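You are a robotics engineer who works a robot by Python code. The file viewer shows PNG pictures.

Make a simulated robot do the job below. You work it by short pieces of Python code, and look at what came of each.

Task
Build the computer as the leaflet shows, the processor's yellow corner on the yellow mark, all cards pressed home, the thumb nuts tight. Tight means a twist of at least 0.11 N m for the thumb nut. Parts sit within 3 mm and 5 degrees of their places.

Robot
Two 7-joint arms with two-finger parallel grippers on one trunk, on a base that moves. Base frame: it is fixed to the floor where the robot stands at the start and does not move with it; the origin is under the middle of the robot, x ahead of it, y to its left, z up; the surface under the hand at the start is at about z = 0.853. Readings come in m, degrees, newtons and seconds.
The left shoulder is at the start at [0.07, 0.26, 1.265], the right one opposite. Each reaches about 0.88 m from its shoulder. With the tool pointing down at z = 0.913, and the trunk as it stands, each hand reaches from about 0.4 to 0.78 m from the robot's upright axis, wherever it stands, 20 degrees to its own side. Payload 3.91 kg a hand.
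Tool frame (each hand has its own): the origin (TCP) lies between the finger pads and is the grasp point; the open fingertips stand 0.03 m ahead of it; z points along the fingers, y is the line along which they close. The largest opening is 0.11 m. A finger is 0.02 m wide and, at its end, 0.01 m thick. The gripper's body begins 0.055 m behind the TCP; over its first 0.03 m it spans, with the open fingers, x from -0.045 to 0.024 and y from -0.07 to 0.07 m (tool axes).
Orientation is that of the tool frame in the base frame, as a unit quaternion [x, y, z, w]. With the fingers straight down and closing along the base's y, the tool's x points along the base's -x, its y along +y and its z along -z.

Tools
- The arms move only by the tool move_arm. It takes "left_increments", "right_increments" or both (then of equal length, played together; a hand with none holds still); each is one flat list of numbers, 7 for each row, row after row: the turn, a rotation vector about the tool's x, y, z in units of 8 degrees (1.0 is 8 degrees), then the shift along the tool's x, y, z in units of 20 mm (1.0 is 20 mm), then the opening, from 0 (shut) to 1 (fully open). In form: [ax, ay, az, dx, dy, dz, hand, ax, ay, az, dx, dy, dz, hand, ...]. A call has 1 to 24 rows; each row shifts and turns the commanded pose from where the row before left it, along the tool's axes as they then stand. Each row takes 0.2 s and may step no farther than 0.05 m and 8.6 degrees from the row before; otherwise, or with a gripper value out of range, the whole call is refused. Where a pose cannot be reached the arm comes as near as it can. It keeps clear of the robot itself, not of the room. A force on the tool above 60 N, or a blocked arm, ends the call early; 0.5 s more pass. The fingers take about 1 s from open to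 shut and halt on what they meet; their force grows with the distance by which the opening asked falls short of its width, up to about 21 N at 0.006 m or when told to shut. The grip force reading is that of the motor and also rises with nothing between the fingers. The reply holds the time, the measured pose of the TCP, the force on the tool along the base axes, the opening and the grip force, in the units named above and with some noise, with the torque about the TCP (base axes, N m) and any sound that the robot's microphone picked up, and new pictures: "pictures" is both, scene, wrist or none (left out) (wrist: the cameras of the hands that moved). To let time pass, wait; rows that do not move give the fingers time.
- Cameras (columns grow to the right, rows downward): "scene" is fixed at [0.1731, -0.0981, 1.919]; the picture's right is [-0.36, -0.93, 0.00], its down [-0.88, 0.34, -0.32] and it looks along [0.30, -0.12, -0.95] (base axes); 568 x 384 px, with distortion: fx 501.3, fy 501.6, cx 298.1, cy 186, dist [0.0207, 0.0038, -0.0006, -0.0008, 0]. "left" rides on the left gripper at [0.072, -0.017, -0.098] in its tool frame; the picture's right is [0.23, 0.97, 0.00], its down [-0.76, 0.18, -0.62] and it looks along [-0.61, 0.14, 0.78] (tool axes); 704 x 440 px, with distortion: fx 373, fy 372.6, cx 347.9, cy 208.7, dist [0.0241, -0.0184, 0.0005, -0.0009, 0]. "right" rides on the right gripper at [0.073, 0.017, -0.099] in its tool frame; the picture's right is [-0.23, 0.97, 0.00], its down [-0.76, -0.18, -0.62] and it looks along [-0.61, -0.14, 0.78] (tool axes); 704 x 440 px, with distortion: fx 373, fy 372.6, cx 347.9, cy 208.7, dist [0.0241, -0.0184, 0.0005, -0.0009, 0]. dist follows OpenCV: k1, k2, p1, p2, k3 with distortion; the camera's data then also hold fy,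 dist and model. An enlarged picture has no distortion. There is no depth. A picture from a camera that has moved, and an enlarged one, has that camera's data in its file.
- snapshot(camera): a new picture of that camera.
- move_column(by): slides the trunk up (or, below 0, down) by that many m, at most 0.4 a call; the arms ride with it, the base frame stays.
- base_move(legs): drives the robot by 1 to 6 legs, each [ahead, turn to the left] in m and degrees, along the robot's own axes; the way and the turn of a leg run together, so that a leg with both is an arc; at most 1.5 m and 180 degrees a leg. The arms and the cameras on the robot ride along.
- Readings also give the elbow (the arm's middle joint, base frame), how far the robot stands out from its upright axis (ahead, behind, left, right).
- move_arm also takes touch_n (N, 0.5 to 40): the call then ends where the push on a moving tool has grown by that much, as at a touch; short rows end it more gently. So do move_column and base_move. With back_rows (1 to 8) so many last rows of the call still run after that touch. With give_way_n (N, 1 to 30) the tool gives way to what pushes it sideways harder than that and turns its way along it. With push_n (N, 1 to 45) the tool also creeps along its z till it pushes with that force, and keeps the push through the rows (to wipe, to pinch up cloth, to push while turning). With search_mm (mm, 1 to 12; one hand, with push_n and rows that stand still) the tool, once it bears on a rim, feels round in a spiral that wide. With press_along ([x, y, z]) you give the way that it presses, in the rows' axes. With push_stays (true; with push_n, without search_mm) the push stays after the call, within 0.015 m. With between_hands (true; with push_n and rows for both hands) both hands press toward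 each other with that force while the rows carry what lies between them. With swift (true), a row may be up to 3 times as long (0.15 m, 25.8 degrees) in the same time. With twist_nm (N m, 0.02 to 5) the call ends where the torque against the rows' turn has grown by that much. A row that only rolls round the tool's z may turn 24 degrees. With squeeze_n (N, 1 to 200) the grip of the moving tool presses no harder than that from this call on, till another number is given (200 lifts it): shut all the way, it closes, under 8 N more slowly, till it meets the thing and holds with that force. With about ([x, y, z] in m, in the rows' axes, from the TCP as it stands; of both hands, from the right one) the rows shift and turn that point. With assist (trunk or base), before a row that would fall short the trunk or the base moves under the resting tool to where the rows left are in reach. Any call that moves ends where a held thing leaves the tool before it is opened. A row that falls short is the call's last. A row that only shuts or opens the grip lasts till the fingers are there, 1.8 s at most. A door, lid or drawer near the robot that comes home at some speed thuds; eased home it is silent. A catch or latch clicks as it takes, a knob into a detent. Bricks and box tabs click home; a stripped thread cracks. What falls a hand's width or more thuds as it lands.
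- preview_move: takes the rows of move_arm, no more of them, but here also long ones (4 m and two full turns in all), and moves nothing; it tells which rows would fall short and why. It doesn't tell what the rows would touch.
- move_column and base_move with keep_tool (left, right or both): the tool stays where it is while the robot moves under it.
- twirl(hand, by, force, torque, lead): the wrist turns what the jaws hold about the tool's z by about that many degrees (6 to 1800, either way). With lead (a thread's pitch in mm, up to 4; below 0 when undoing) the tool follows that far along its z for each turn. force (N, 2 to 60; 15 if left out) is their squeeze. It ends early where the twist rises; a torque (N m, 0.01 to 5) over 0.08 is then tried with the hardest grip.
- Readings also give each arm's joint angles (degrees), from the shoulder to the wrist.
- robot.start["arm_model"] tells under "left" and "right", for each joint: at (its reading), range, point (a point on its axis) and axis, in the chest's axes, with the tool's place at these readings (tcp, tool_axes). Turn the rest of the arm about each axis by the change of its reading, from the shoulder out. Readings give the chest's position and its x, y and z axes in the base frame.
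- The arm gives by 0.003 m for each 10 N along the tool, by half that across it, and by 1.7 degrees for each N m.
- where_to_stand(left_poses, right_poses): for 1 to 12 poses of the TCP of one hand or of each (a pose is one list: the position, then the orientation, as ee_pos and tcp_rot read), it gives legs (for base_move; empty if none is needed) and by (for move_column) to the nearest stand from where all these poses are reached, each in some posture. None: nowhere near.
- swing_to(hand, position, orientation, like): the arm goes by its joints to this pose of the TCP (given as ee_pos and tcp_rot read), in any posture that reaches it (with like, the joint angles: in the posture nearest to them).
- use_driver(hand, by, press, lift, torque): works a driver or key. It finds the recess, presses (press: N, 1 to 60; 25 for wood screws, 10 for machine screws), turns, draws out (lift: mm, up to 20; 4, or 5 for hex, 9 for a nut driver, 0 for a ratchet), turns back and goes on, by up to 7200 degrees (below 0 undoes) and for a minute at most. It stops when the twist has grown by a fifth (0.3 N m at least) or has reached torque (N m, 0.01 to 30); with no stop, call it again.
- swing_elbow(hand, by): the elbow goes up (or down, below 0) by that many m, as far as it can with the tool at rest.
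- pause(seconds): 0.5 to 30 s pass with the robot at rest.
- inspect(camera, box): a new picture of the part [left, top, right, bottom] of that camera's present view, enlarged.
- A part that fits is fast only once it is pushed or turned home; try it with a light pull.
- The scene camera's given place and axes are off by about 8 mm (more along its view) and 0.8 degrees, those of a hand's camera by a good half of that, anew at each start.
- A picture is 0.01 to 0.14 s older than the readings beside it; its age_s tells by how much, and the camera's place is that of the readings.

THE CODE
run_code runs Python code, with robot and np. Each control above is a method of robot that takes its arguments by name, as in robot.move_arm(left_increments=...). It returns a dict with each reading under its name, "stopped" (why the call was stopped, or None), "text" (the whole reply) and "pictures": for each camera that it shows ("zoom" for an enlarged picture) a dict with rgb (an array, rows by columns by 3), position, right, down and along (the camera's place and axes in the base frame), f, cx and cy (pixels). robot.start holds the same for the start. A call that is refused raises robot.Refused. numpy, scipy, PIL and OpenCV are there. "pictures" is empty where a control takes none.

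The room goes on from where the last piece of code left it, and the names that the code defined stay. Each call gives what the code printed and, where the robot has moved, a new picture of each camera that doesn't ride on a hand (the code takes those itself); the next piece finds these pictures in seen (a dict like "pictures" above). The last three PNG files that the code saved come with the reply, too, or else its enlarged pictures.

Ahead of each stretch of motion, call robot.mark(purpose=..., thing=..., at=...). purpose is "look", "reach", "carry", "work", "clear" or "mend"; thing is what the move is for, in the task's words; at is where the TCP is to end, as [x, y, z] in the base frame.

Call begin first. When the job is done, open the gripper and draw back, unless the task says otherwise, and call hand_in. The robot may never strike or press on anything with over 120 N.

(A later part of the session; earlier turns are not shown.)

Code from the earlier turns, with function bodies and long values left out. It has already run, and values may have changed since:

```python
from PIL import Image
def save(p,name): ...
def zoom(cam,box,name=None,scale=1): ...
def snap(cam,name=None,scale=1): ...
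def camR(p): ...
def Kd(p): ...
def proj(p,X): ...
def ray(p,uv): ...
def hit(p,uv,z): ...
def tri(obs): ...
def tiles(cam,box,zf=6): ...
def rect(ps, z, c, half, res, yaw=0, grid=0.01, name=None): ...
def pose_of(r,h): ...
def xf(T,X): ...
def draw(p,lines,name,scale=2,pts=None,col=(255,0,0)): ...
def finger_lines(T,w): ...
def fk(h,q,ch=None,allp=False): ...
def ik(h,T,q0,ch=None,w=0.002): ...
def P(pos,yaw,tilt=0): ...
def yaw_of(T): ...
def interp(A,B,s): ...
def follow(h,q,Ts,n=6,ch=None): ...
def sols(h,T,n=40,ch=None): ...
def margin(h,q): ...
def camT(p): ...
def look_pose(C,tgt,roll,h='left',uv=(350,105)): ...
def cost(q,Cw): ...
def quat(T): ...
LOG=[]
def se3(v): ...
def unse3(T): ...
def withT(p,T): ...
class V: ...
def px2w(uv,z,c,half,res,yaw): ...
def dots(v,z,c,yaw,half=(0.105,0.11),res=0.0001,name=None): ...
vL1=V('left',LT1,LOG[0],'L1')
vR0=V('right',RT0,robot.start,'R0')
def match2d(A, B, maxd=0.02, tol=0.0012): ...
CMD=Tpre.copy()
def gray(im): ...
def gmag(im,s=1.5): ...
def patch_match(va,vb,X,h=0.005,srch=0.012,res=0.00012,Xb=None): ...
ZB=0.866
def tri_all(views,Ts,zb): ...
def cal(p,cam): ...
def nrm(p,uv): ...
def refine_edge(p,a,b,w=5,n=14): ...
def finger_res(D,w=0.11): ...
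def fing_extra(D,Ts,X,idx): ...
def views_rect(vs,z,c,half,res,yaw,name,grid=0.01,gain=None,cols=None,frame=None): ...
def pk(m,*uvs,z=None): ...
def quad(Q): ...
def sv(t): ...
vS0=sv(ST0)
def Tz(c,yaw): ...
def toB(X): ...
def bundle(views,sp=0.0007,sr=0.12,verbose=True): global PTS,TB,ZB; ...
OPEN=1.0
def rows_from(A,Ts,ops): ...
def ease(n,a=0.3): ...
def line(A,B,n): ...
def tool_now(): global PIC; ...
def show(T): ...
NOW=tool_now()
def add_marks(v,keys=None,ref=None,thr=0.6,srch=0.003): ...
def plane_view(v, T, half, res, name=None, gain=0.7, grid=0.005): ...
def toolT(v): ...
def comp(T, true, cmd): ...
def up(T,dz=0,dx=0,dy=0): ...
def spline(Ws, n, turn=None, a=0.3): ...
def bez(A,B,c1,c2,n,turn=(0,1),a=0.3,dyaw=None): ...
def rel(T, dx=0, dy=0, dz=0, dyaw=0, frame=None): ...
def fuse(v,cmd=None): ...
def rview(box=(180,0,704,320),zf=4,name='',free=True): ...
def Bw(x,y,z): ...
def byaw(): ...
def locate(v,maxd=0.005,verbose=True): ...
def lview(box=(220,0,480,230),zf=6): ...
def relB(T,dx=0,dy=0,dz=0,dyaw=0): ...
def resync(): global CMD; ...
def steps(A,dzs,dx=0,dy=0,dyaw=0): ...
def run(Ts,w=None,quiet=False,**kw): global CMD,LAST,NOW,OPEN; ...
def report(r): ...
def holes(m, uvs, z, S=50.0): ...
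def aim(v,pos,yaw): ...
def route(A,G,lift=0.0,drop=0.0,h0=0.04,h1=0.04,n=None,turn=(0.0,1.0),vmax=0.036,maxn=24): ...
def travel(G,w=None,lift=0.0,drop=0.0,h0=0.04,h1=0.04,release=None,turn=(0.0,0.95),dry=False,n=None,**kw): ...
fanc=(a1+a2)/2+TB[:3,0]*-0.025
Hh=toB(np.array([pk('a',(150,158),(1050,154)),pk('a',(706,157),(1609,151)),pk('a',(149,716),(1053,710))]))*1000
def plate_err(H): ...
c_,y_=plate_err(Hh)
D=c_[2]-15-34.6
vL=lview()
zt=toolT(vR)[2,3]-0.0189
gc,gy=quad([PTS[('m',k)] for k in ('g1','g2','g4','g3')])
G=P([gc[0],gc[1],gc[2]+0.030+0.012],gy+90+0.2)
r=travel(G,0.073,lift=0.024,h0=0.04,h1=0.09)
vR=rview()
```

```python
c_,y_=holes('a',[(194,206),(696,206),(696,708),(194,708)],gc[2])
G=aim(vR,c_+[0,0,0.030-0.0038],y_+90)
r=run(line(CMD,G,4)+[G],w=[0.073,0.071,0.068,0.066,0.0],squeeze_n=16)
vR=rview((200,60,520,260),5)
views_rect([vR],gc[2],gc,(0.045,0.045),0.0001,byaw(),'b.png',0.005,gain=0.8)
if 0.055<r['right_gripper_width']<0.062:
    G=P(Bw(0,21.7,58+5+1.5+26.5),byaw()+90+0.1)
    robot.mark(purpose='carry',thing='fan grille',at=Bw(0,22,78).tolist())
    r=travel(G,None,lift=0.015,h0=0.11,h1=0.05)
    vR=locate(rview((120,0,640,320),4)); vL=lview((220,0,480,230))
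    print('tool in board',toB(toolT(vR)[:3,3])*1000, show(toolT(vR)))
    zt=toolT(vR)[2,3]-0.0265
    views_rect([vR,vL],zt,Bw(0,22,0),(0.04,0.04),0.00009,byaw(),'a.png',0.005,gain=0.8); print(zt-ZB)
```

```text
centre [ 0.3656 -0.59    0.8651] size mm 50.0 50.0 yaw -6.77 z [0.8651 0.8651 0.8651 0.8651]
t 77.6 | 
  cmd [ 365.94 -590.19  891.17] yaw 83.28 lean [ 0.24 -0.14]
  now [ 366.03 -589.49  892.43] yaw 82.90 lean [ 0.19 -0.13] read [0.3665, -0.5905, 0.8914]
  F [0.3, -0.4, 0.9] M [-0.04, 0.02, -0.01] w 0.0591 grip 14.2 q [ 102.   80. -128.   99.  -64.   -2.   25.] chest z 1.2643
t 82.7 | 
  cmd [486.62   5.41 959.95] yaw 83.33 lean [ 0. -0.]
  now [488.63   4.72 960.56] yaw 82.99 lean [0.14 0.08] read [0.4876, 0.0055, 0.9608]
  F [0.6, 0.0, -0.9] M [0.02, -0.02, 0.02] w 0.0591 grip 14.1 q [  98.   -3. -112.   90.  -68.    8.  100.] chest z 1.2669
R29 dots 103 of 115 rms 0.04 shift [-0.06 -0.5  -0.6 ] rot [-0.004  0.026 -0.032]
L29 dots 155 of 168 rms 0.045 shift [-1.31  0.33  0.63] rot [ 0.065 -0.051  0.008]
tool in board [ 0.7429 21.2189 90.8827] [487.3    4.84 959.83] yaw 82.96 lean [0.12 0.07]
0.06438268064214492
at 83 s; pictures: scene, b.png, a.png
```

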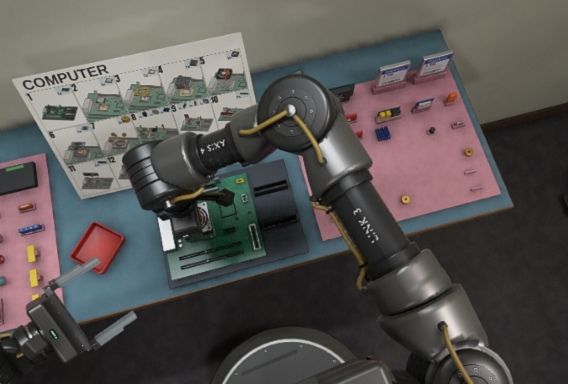

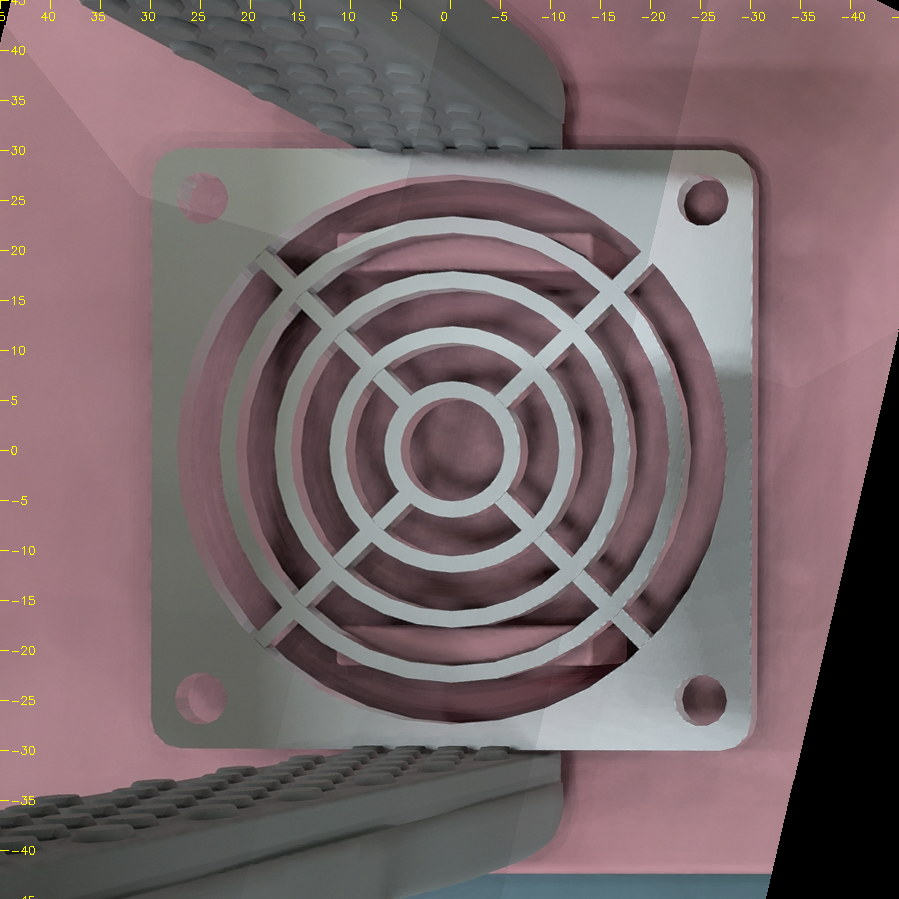

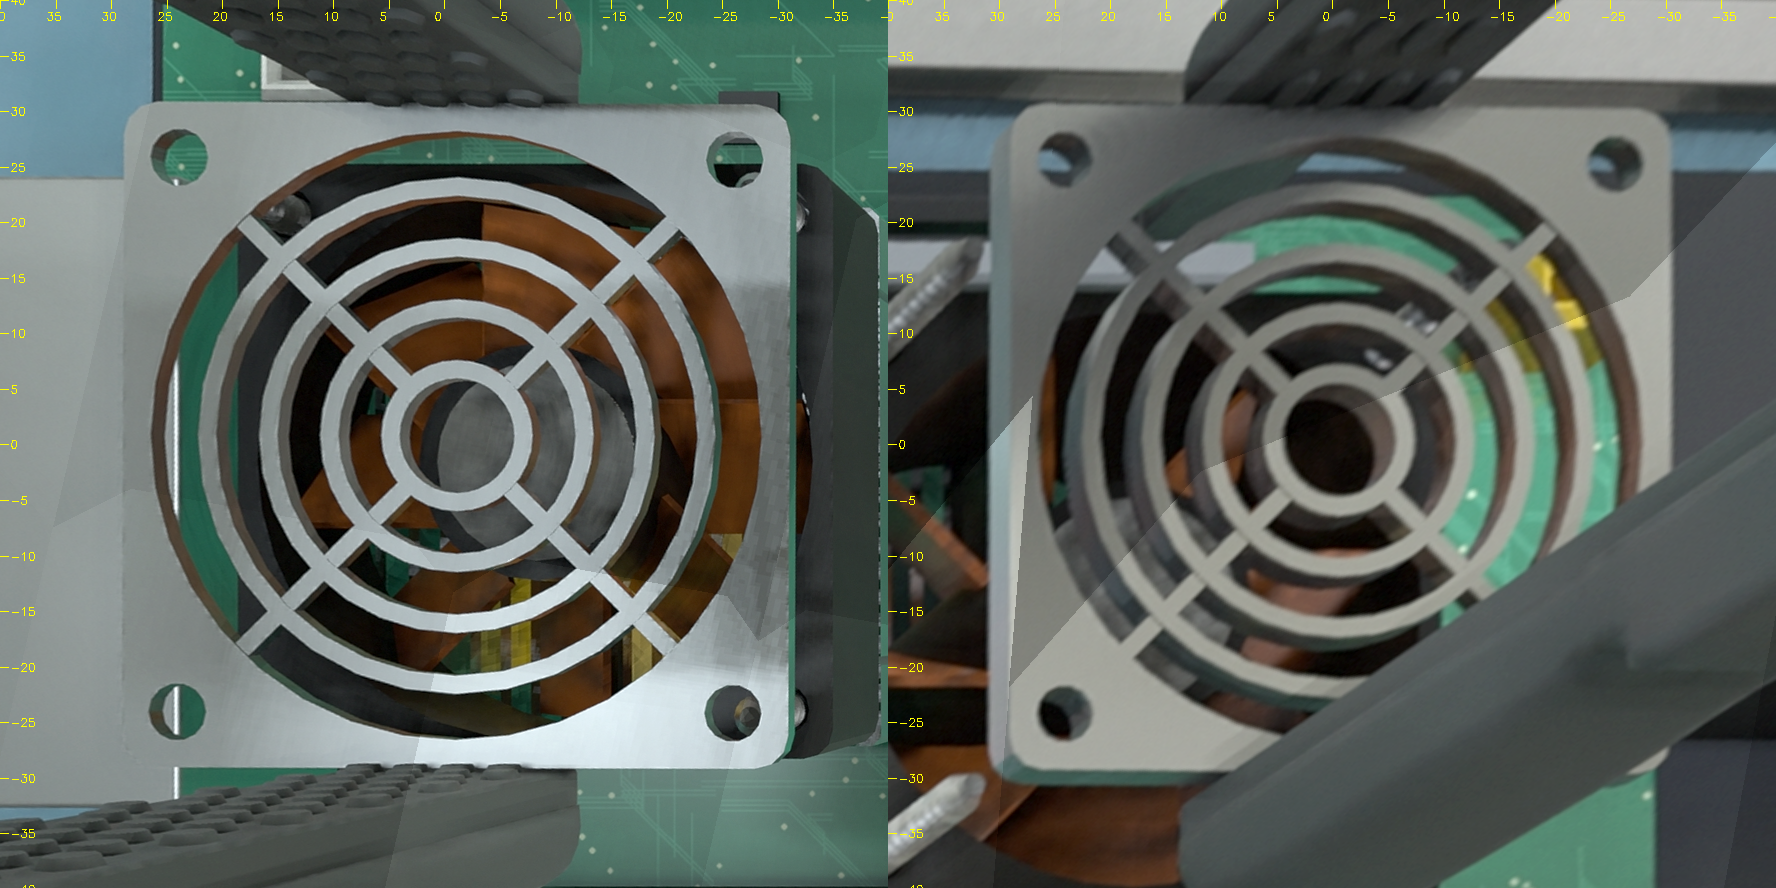

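```python
Hh=toB(np.array([pk('a',(179,157),(1065,159)),pk('a',(735,160),(1615,164)),pk('a',(177,712),(1065,713))]))*1000; print(Hh)
c_,y_=plate_err(Hh)
r=run(steps(CMD,[2,2,2,2,2,1,0.7,0.7,0.7,0.7],-c_[0],22-c_[1],-y_),touch_n=2.5)
vR=locate(rview((120,0,640,320),4,free=False)); vL=lview()
print('tool in board',toB(toolT(vR)[:3,3])*1000, show(toolT(vR)))
zt=toolT(vR)[2,3]-0.0267
views_rect([vR,vL],zt,Bw(0,22,0),(0.04,0.04),0.00009,byaw(),'a.png',0.005,gain=0.8); print(zt-ZB)
```

```text
[[ 25.8638  45.9411  64.281 ]
 [ 25.7131  -3.9967  63.9873]
 [-24.114   46.0569  64.368 ]]
centre [ 0.7996 21.0301 64.1777] yaw -0.15277648684190376
t 85.1 | stopped in row 10 (right hand): the force on the tool changed by as much as was asked; the commanded pose now lies on the row's line, as far along as the tool got
  cmd [485.94   6.47 949.05] yaw 83.49 lean [ 0. -0.]
  now [486.75   5.98 949.13] yaw 83.45 lean [0.14 0.06] read [0.4866, 0.0051, 0.949]
  F [-0.7, -1.1, 1.1] M [-0.01, 0.02, -0.01] w 0.0591 grip 14.1 q [  97.   -3. -113.   89.  -67.    7.   99.] chest z 1.2668
R30 dots 98 of 112 rms 0.044 shift [ 0.42  0.64 -0.24] rot [-0.     0.058  0.   ]
L30 dots 161 of 177 rms 0.049 shift [-1.33  0.3   0.64] rot [ 0.065 -0.051  0.002]
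tool in board [ 0.2691 22.2423 79.8148] [486.95   5.91 948.76] yaw 83.46 lean [0.08 0.06]
0.053114789129689255
at 85 s; pictures: scene, a.png
```

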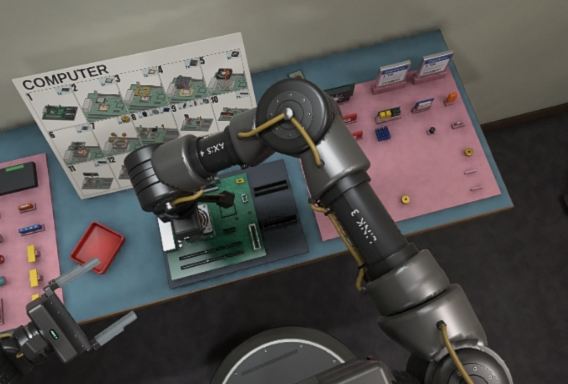

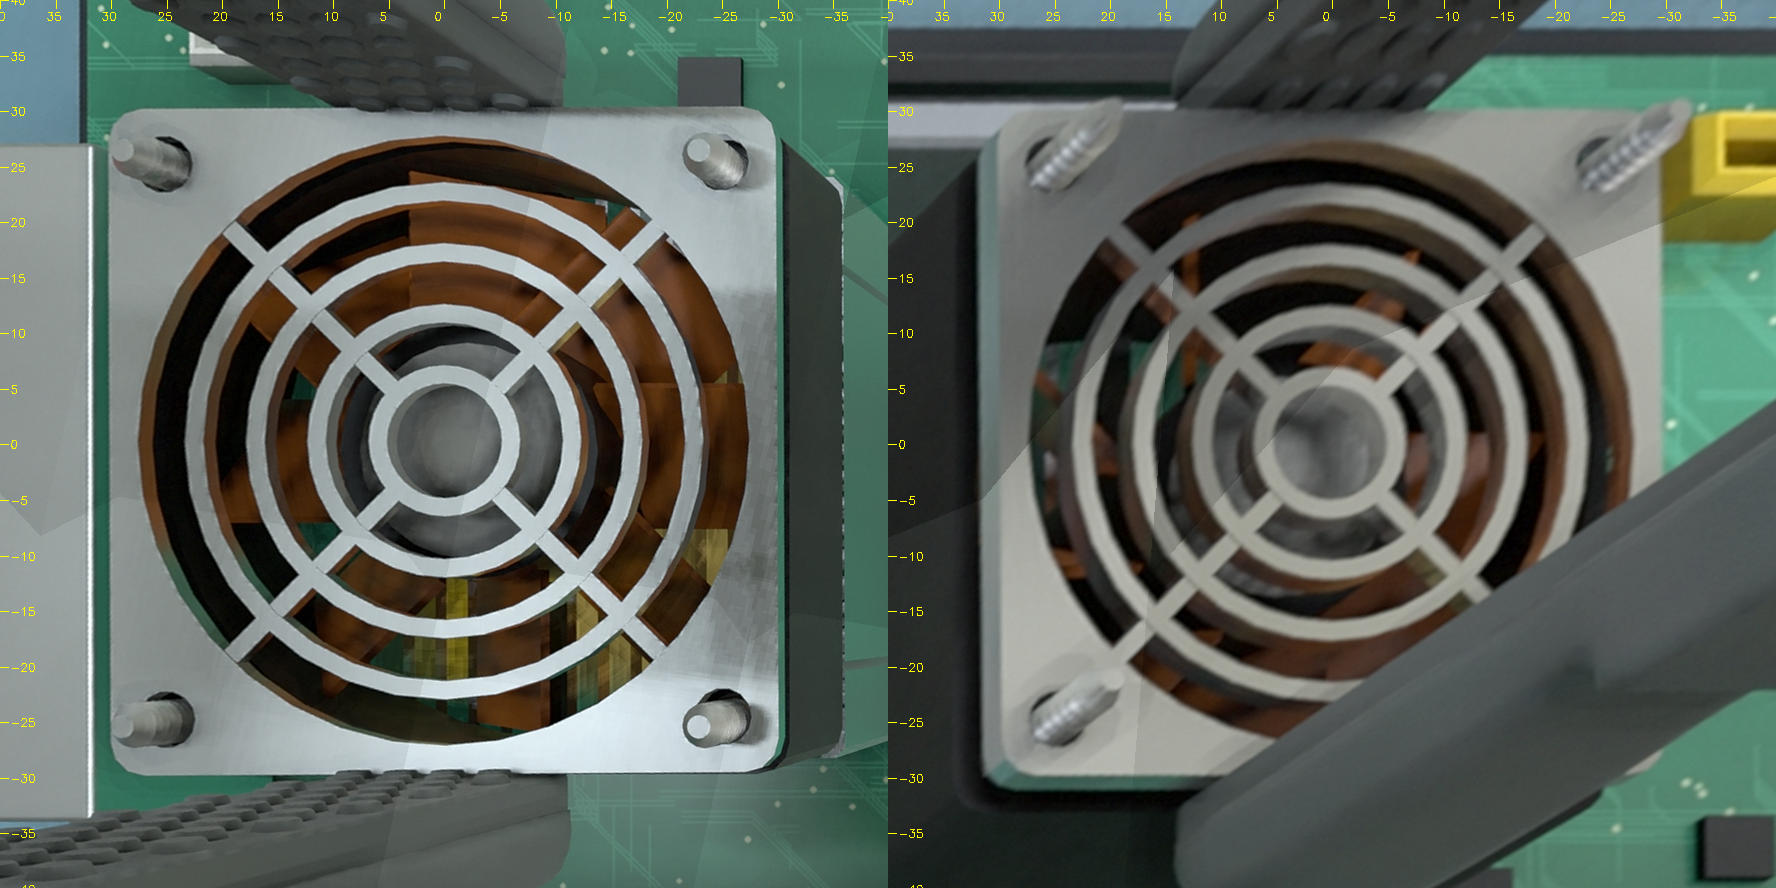

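```python
n2=PTS[('m','n2')]; print(n2,PTS[('m','n1')],PTS[('m','n3')])
G=P([n2[0],n2[1],n2[2]+0.030+0.010],byaw()+90)
robot.mark(purpose='clear',thing='fan grille',at=up(CMD,0.02)[:3,3].tolist())
r=run([CMD.copy()],0.068,quiet=True)
robot.mark(purpose='reach',thing='thumb nut',at=[n2[0],n2[1],n2[2]+0.021])
r=travel(G,0.032,lift=0.016,h0=0.04,h1=0.08)
vR=rview(); vL=lview()
views_rect([vR,vS0,vR0],n2[2],n2,(0.02,0.02),0.00007,byaw(),'a.png',0.005,gain=0.8)
zoom('left',[280,60,390,150],'b.png',1.8)
```

```text
[ 0.461  -0.3023  0.868 ] [ 0.5075 -0.3449  0.8681] [ 0.3796 -0.4293  0.8678]
t 88.9 | 
  cmd [ 461.02 -302.3   908.03] yaw 83.23 lean [ 0. -0.]
  now [ 458.62 -304.62  906.43] yaw 83.23 lean [-0.04 -0.12] read [0.4608, -0.3046, 0.907]
  F [0.1, 0.4, 0.5] M [0.0, 0.0, 0.0] w 0.032 grip 0.2 q [  97.   41. -122.  112.  -63.   -6.   75.] chest z 1.2642
L32 dots 168 of 185 rms 0.043 shift [-1.24  0.31  0.64] rot [ 0.066 -0.047  0.004]
at 89 s; pictures: scene, a.png, b.png
```

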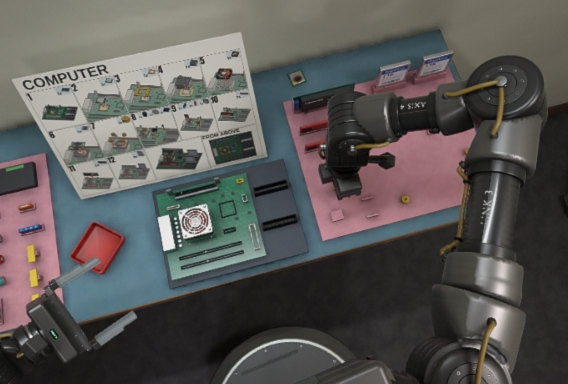

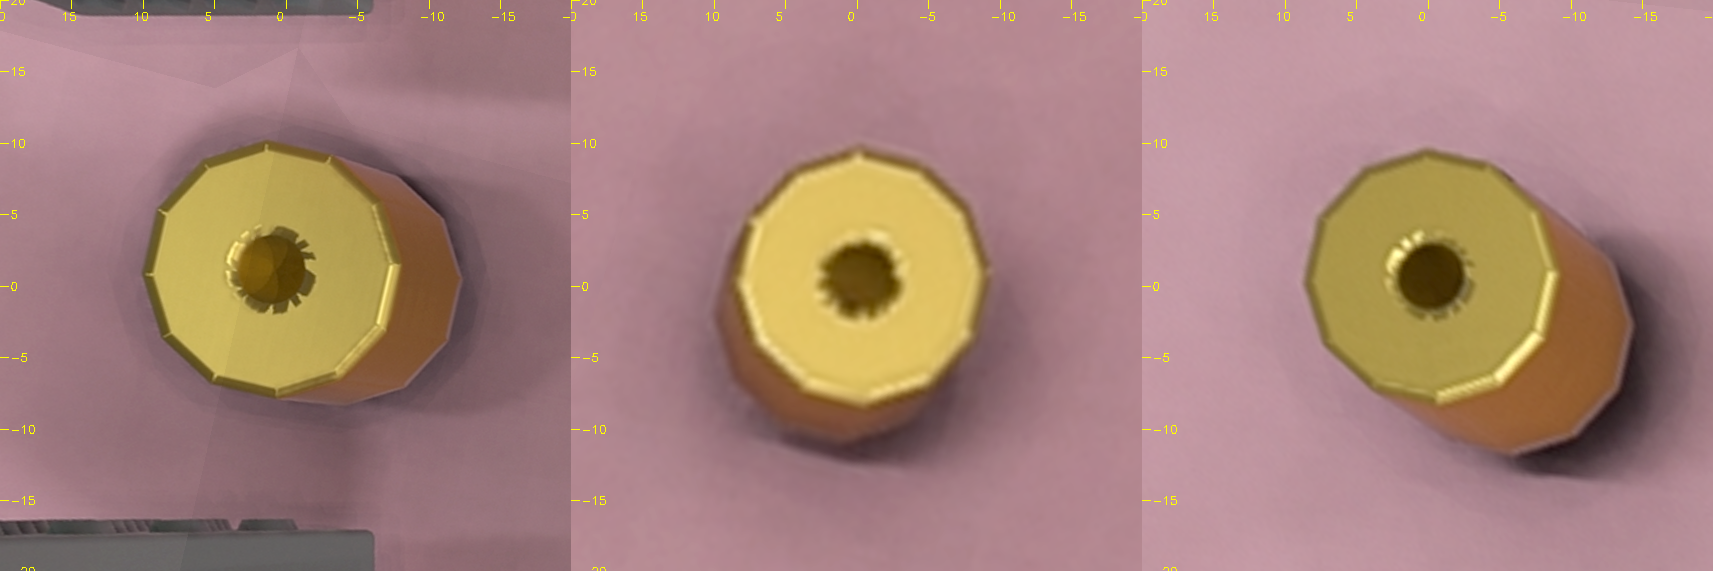

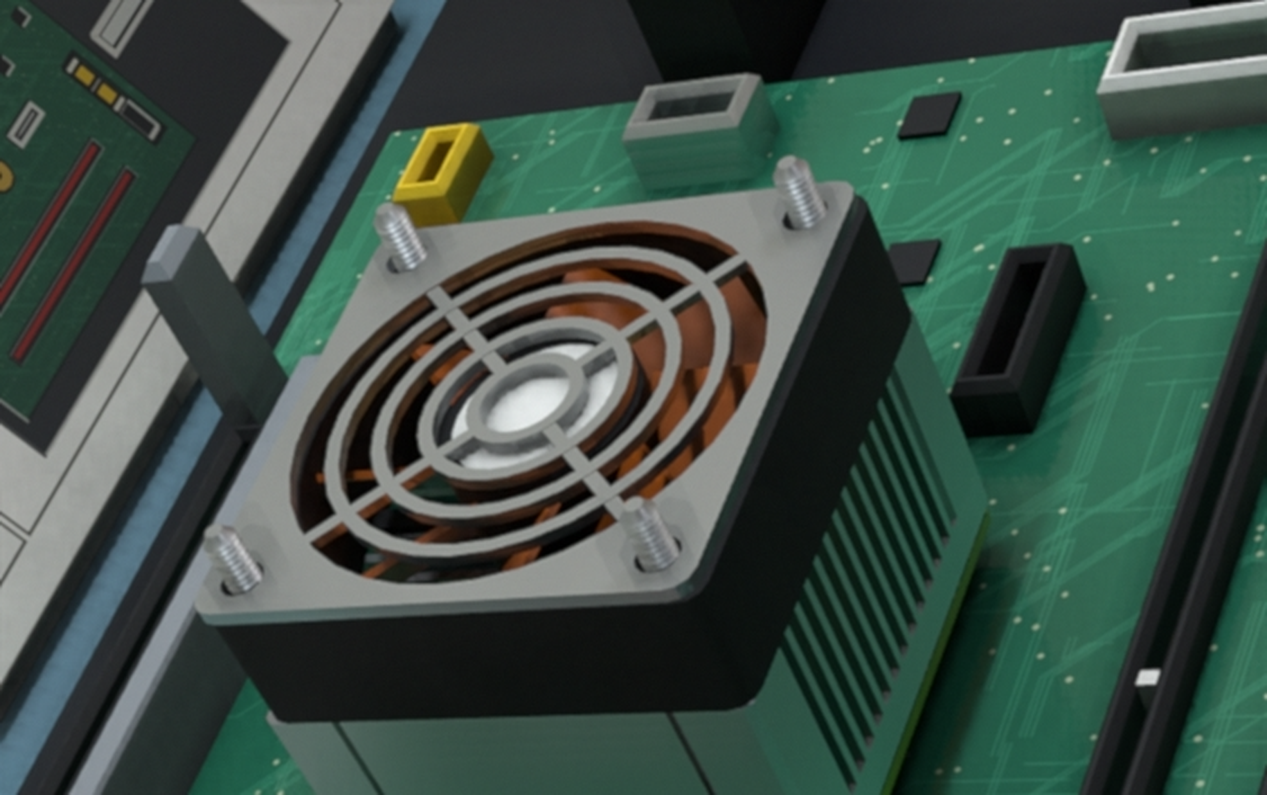

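```python
c_=pk('a',(272,271),z=n2[2])
G=aim(vR,c_+[0,0,0.030-0.0105],byaw()+90+17.2)
r=run(line(CMD,G,5)+[G],w=[0.032,0.031,0.029,0.027,0.025,0.0],squeeze_n=200)
NY=125
def over_post(px,py):
    global vR,vL,zt
    G=P(Bw(px-0.6,py,58+4+13+19.5),NY)
    robot.mark(purpose='carry',thing='thumb nut',at=Bw(px,py,87).tolist())
    r=travel(G,None,lift=0.015,h0=0.10,h1=0.05)
    nut_look(px,py)
def nut_look(px,py,free=True,dz=0.0198):
    global vR,vL,zt
    vR=locate(rview((120,0,640,320),4,free=free)); vL=lview((220,0,480,230))
    print('tool in board',toB(toolT(vR)[:3,3])*1000, show(toolT(vR)))
    zt=toolT(vR)[2,3]-dz
    views_rect([vR,vL],zt,Bw(px,py,0),(0.02,0.02),0.00005,byaw(),'a.png',0.005,gain=0.7); print(zt-ZB)
    u=proj(cal(snap('left'),'left'),Bw(px,py,62)); zoom('left',[u[0]-59,u[1]-37,u[0]+59,u[1]+37],'b.png',1.5)
if 0.014<r['right_gripper_width']<0.019: over_post(25,47)
```

```text
t 91.1 | 
  cmd [ 462.56 -300.03  888.24] yaw 100.44 lean [0.04 0.12]
  now [ 462.29 -301.31  887.41] yaw 100.32 lean [-0.15  0.24] read [0.4632, -0.3008, 0.8872]
  F [-0.2, -0.4, -0.3] M [0.0, -0.01, 0.01] w 0.0162 grip 20.5 q [  96.   40. -124.  110.  -59.   -6.   57.] chest z 1.2606
t 94.2 | 
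  cmd [513.83  27.66 963.45] yaw 125.00 lean [ 0. -0.]
  now [514.53  28.91 964.84] yaw 124.73 lean [-0.2   0.36] read [0.5156, 0.027, 0.9648]
  F [-0.3, 0.1, 0.4] M [0.0, 0.02, -0.02] w 0.0162 grip 21.0 q [ 100.   -8. -115.   81.  -65.   14.   54.] chest z 1.2635
R34 dots 78 of 105 rms 0.049 shift [-0.1   0.51 -0.02] rot [-0.043 -0.031  0.01 ]
L34 dots 160 of 176 rms 0.044 shift [-0.96  1.68 -0.77] rot [ 0.068 -0.05   0.002]
tool in board [25.2743 47.3617 95.259 ] [514.74  27.91 964.21] yaw 124.74 lean [-0.17  0.32]
0.07545896056489099
at 94 s; pictures: scene, a.png, b.png
```

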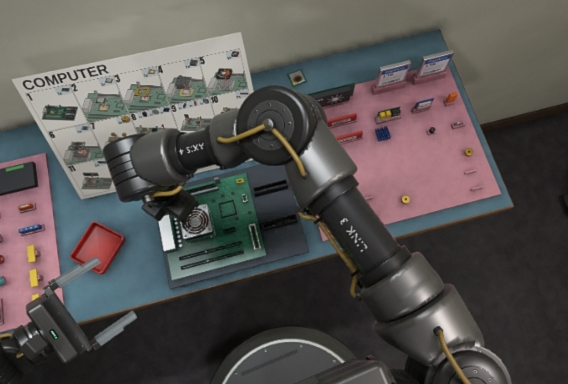

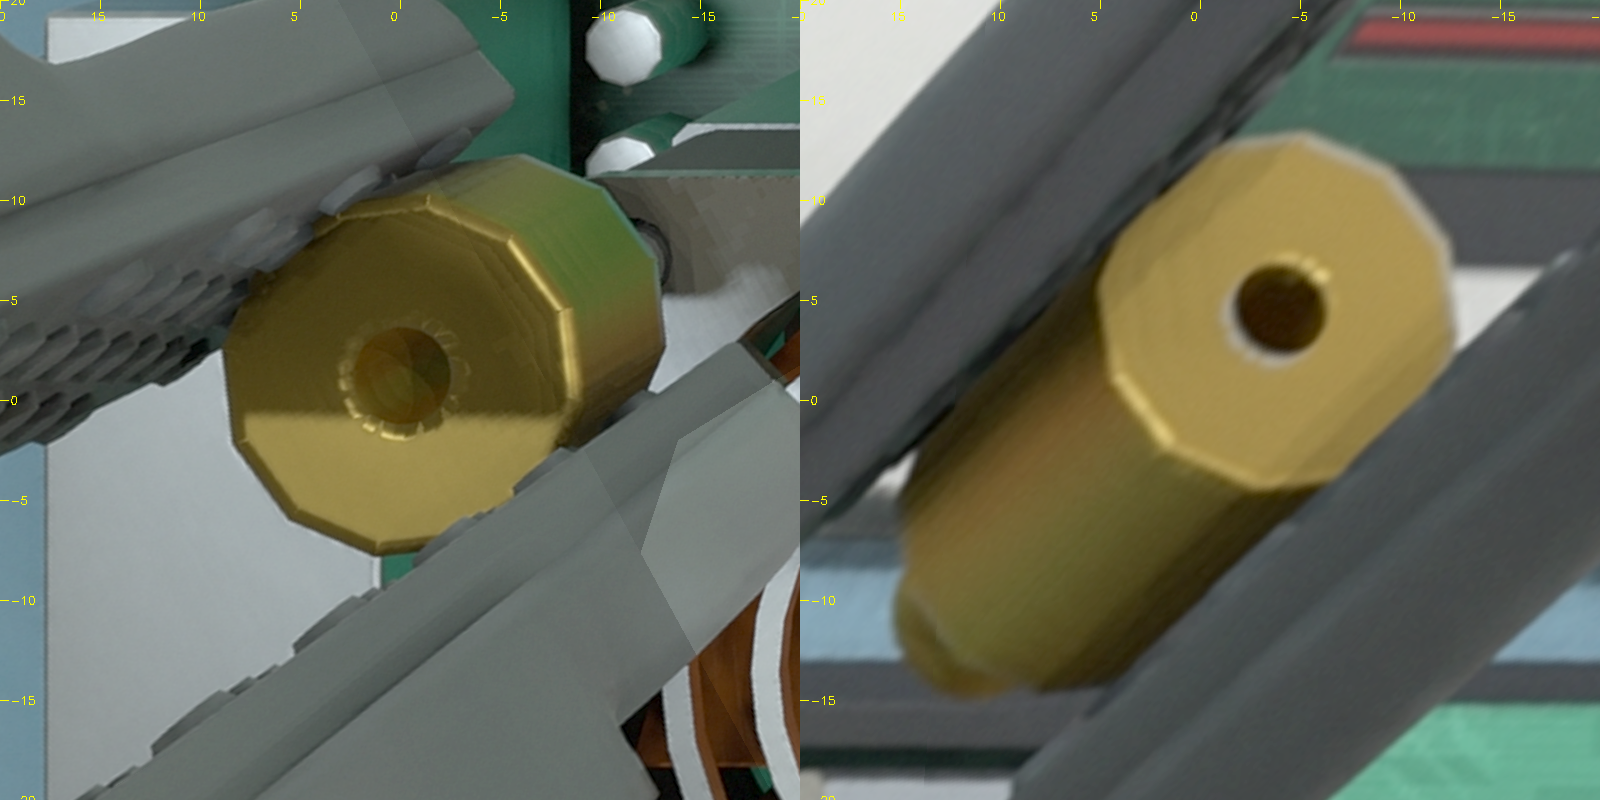

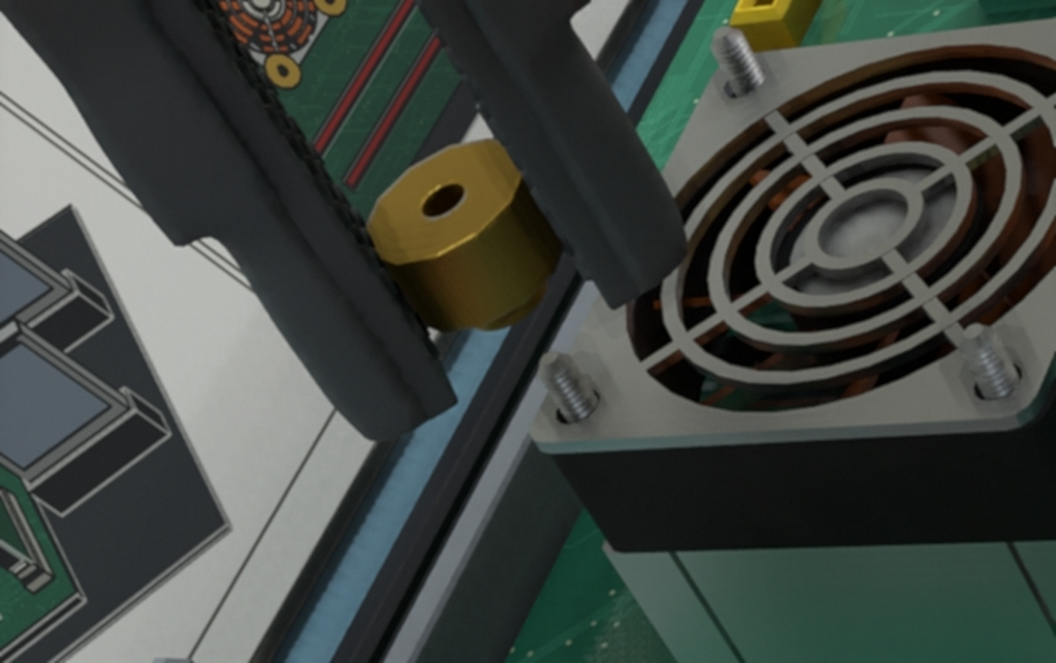

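```python
X=toB(pk('a',(403,375),(1278,311)))*1000; print(X)
def vplane(v,Xw,half,res,name=None,az=None,gain=0.7,grid=0.002):
    d=v.T[:3,3]-Xw; d[2]=0; d/=np.linalg.norm(d)
    if az is not None: d=np.array([np.cos(np.radians(az)),np.sin(np.radians(az)),0])
    F=np.eye(4); F[:3,0]=[0,0,1]; F[:3,2]=d; F[:3,1]=np.cross(d,[0,0,1]); F[:3,3]=Xw
    return plane_view(v,F,half,res,name,gain,grid)
i1=vplane(vL,Bw(25,47,62),(0.022,0.012),0.00005); i2=vplane(vL1,Bw(-25,47,54),(0.022,0.012),0.00005)
Image.fromarray(np.hstack([i1,i2])).save('a.png')
```

```text
[26.9094 45.6712 77.5123]
at 94 s; pictures: a.png
```

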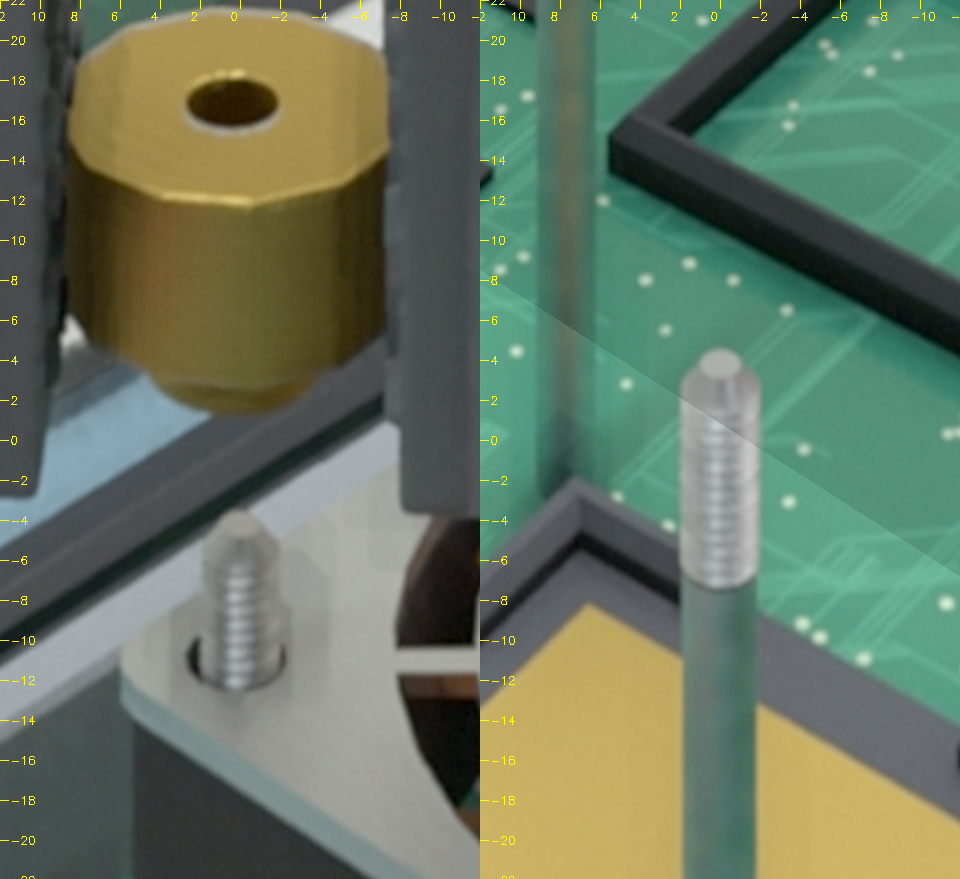

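```python
r=run(steps(CMD,[2.5,2.5,1.5,1,1,1,1,1,1,1,1],25-X[0],47-X[1]),touch_n=3)
nut_look(25,47,free=False,dz=0.01775)
```

```text
t 96.5 | stopped in row 9 (right hand): the force on the tool changed by as much as was asked; the commanded pose now lies on the row's line, as far along as the tool got
  cmd [512.09  29.2  953.55] yaw 125.00 lean [ 0. -0.]
  now [513.06  29.11 953.69] yaw 124.85 lean [-0.16  0.34] read [0.5138, 0.0296, 0.9535]
  F [0.3, 0.5, 0.4] M [0.0, -0.07, 0.01] w 0.0162 grip 21.0 q [  99.   -8. -116.   80.  -64.   13.   54.] chest z 1.2635
R35 dots 75 of 96 rms 0.049 shift [-0.71 -0.1  -0.58] rot [-0.018 -0.003 -0.096]
L35 dots 158 of 174 rms 0.044 shift [-0.95  1.64 -0.81] rot [ 0.067 -0.052  0.005]
tool in board [23.4425 48.6667 83.9829] [513.07  29.43 952.93] yaw 124.75 lean [-0.16  0.32]
0.0662328978914909
at 96 s; pictures: scene, a.png, b.png
```

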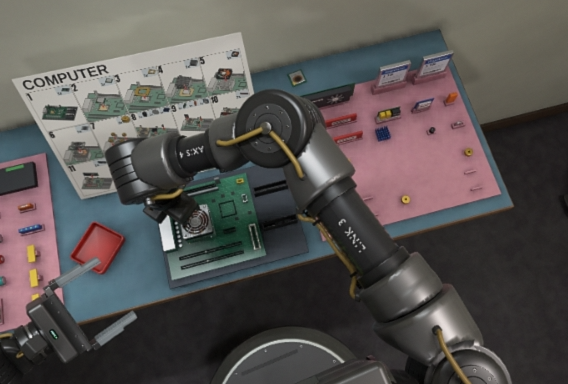

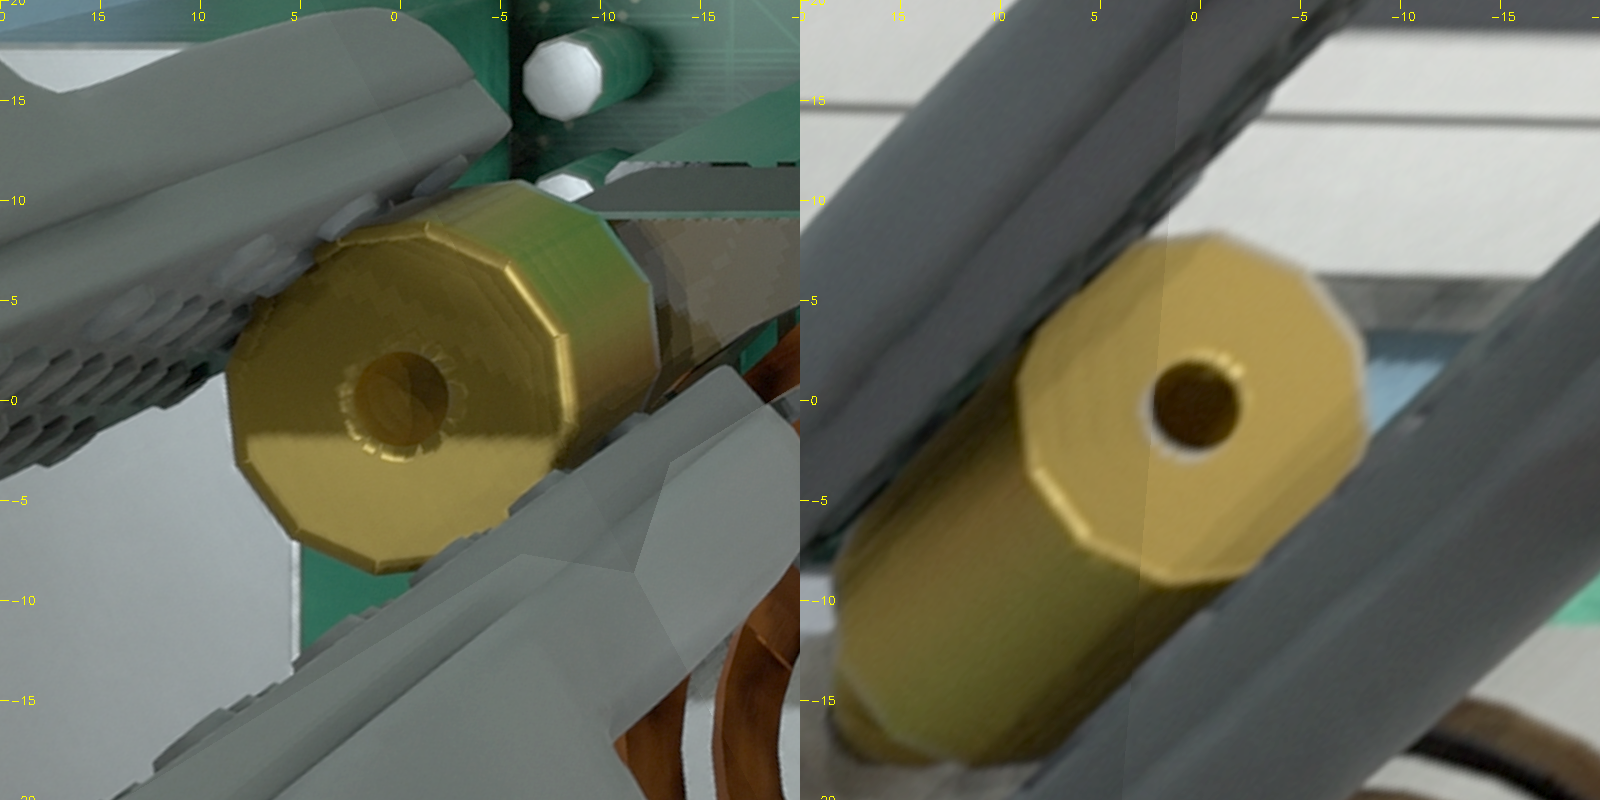

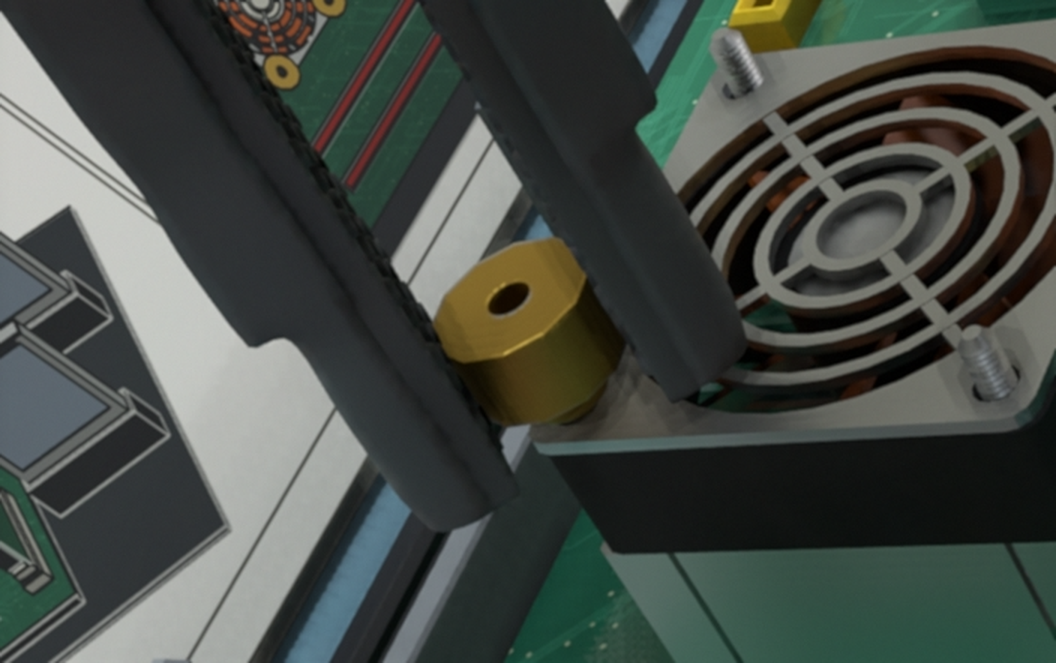

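```python
def centre_on(px,py,z):
    t=toB(toolT(vR)[:3,3]+toolT(vR)[:3,2]*0.022)*1000; tz=toB(toolT(vR)[:3,3])[2]*1000
    return relB(CMD,px-t[0],py-t[1],z-tz)
def twirl(by,**kw):
    global LAST,NOW,CMD,OPEN
    r=robot.twirl(hand='right',by=by,**kw); LOG.append(r); LAST=r; NOW=tool_now()
    est=(NOW[:3,3]+4*np.array(r['right_ee_pos']))/5
    CMD=P([CMD[0,3],CMD[1,3],est[2]],yaw_of(NOW)); OPEN=r['right_gripper_width']/0.11; report(r); return r
G=centre_on(25,47,86.5)
robot.mark(purpose='work',thing='thumb nut',at=G[:3,3].tolist())
r=run([CMD.copy(),interp(CMD,G,0.6),G],0.0255)
r=twirl(1500,force=15,torque=0.16,lead=0.7)
nut_look(25,47,free=False,dz=0.0205)
```

```text
t 97.6 | 
  cmd [513.5   27.24 956.06] yaw 125.00 lean [ 0. -0.]
  now [514.24  28.79 955.5 ] yaw 124.76 lean [-0.18  0.42] read [0.5143, 0.0278, 0.9561]
  F [0.6, 0.5, -0.3] M [-0.02, -0.01, -0.01] w 0.0249 grip 0.1 q [  99.   -8. -116.   80.  -64.   14.   54.] chest z 1.2635
t 162.0 | fingers rolled: 1180.0 | strokes: 8
  cmd [513.5   27.24 953.38] yaw 24.10 lean [0. 0.]
  now [514.7   29.03 951.7 ] yaw 24.10 lean [-0.11  0.14] read [0.5142, 0.0276, 0.9538]
  F [0.4, -0.3, 0.1] M [0.05, 0.01, -0.02] w 0.0262 grip 0.0 q [ 88.  -5. -96.  74. -84.  -0. 146.] chest z 1.2619
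R37 dots 55 of 64 rms 0.058 shift [-0.07  0.01 -1.14] rot [ 0.004 -0.05  -0.009]
L37 dots 160 of 175 rms 0.042 shift [-1.06  1.62 -0.82] rot [ 0.067 -0.049  0.014]
tool in board [24.8628 47.2933 83.3612] [514.32  27.89 952.31] yaw 24.09 lean [-0.06  0.14]
0.06286116570863243
at 162 s; pictures: scene, a.png, b.png
```

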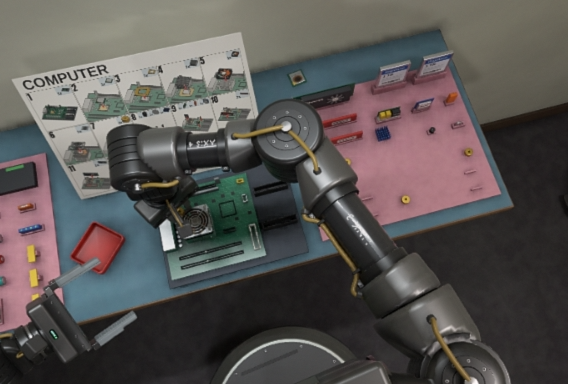

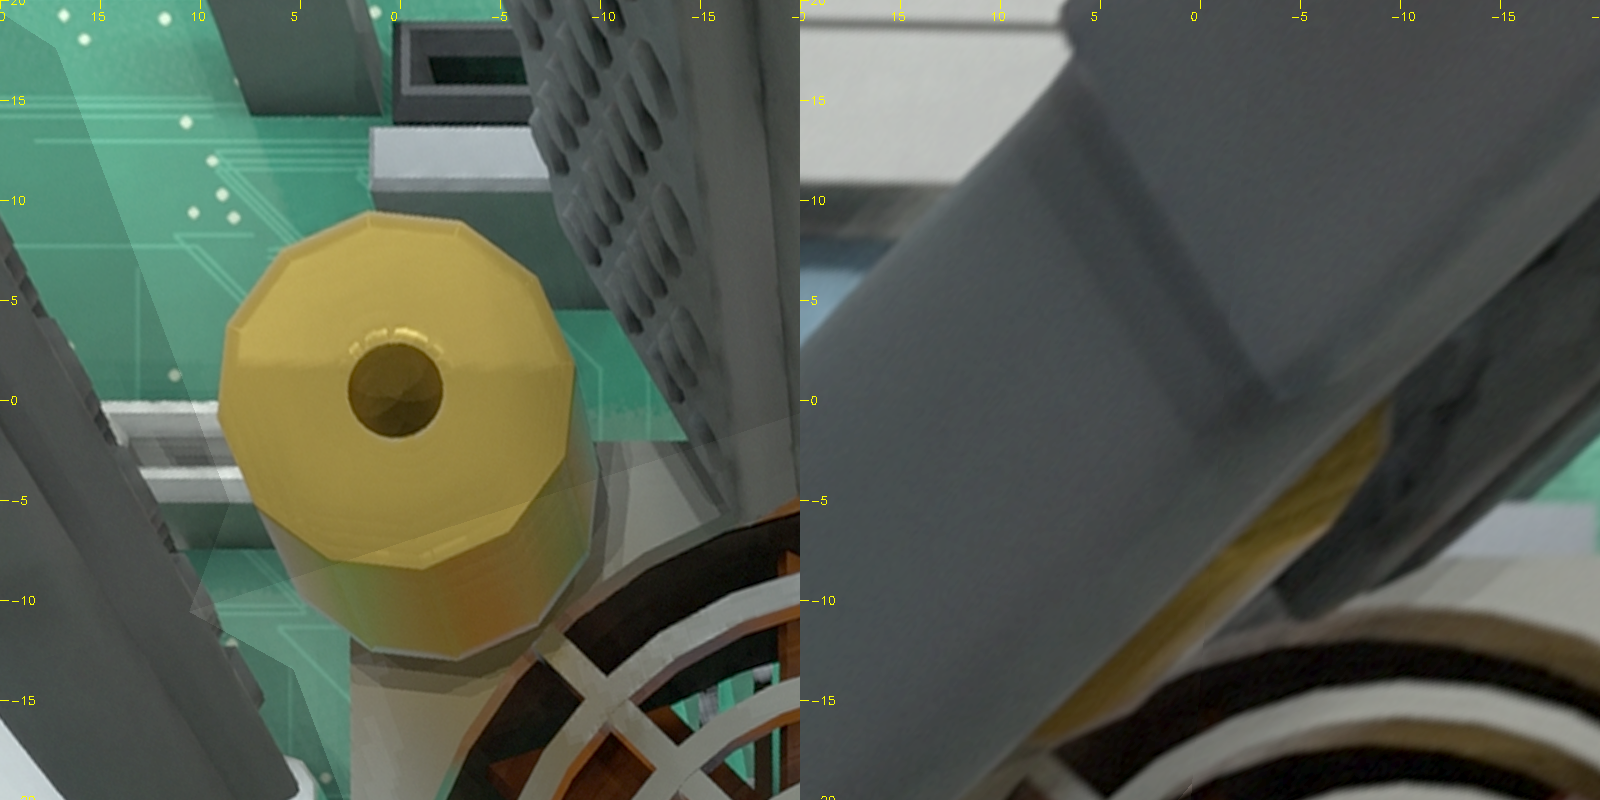

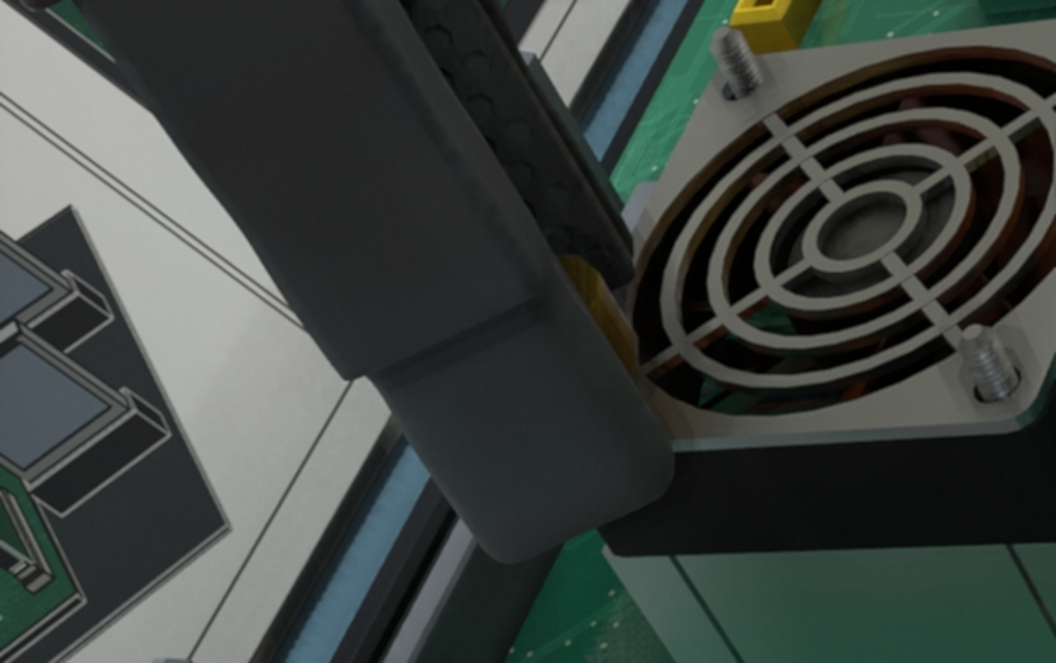

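```python
print(r['text']); print({k:v for k,v in r.items() if k not in ('text','pictures') and not k.startswith('left')})
```

```text
time_s: 162.0
left_ee_pos: [0.3853, 0.1872, 1.0228]
left_tcp_rot: [-0.466, 0.632, -0.585, -0.201]
left_wrist_force: [-0.4, 0.2, -0.2]
left_mean force: [0.12, 0.04, -0.29]
left_torque: [-0.01, 0.03, 0.0]
left_gripper_width: 0.1097
left_grasp_force: 0.0
left_joint angles: [61.8, 73.0, -101.2, 132.2, 3.2, 9.0, -159.7]
left_elbow: [0.1892, 0.6125, 1.1893]
right_ee_pos: [0.5142, 0.0276, 0.9538]
right_tcp_rot: [-0.208, 0.978, 0.001, -0.001]
right_wrist_force: [0.4, -0.3, 0.1]
right_mean force: [-0.14, 0.05, 0.07]
right_torque: [0.05, 0.01, -0.02]
right_gripper_width: 0.0262
right_grasp_force: 0.0
right_joint angles: [88.1, -5.3, -96.2, 74.2, -83.6, -0.1, 145.5]
right_elbow: [0.4454, -0.1945, 1.2455]
trunk travel left (down, up): [-0.773, 0.167]
robot x, y, heading: [-0.0045, -0.0003, -0.2]
stands out: [0.563, 0.284, 0.684, 0.323]
chest position: [0.0005, -0.0003, 1.2619]
chest axes: [[1.0, 0.0, -0.0001], [0.0, 1.0, -0.0002], [0.0001, 0.0002, 1.0]]
fingers rolled: 1180.0
strokes: 8
{'stopped': None, 'time_s': 162.0, 'right_ee_pos': [0.5142, 0.0276, 0.9538], 'right_tcp_rot': [-0.208, 0.978, 0.001, -0.001], 'right_wrist_force': [0.4, -0.3, 0.1], 'right_mean force': [-0.14, 0.05, 0.07], 'right_torque': [0.05, 0.01, -0.02], 'right_gripper_width': 0.0262, 'right_grasp_force': 0.0, 'right_joint angles': [88.1, -5.3, -96.2, 74.2, -83.6, -0.1, 145.5], 'right_elbow': [0.4454, -0.1945, 1.2455], 'trunk travel left (down, up)': [-0.773, 0.167], 'robot x, y, heading': [-0.0045, -0.0003, -0.2], 'stands out': [0.563, 0.284, 0.684, 0.323], 'chest position': [0.0005, -0.0003, 1.2619], 'chest axes': [[1.0, 0.0, -0.0001], [0.0, 1.0, -0.0002], [0.0001, 0.0002, 1.0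]], 'fingers rolled': 1180.0, 'strokes': 8}
at 162 s; pictures: none, as the robot has not moved
```

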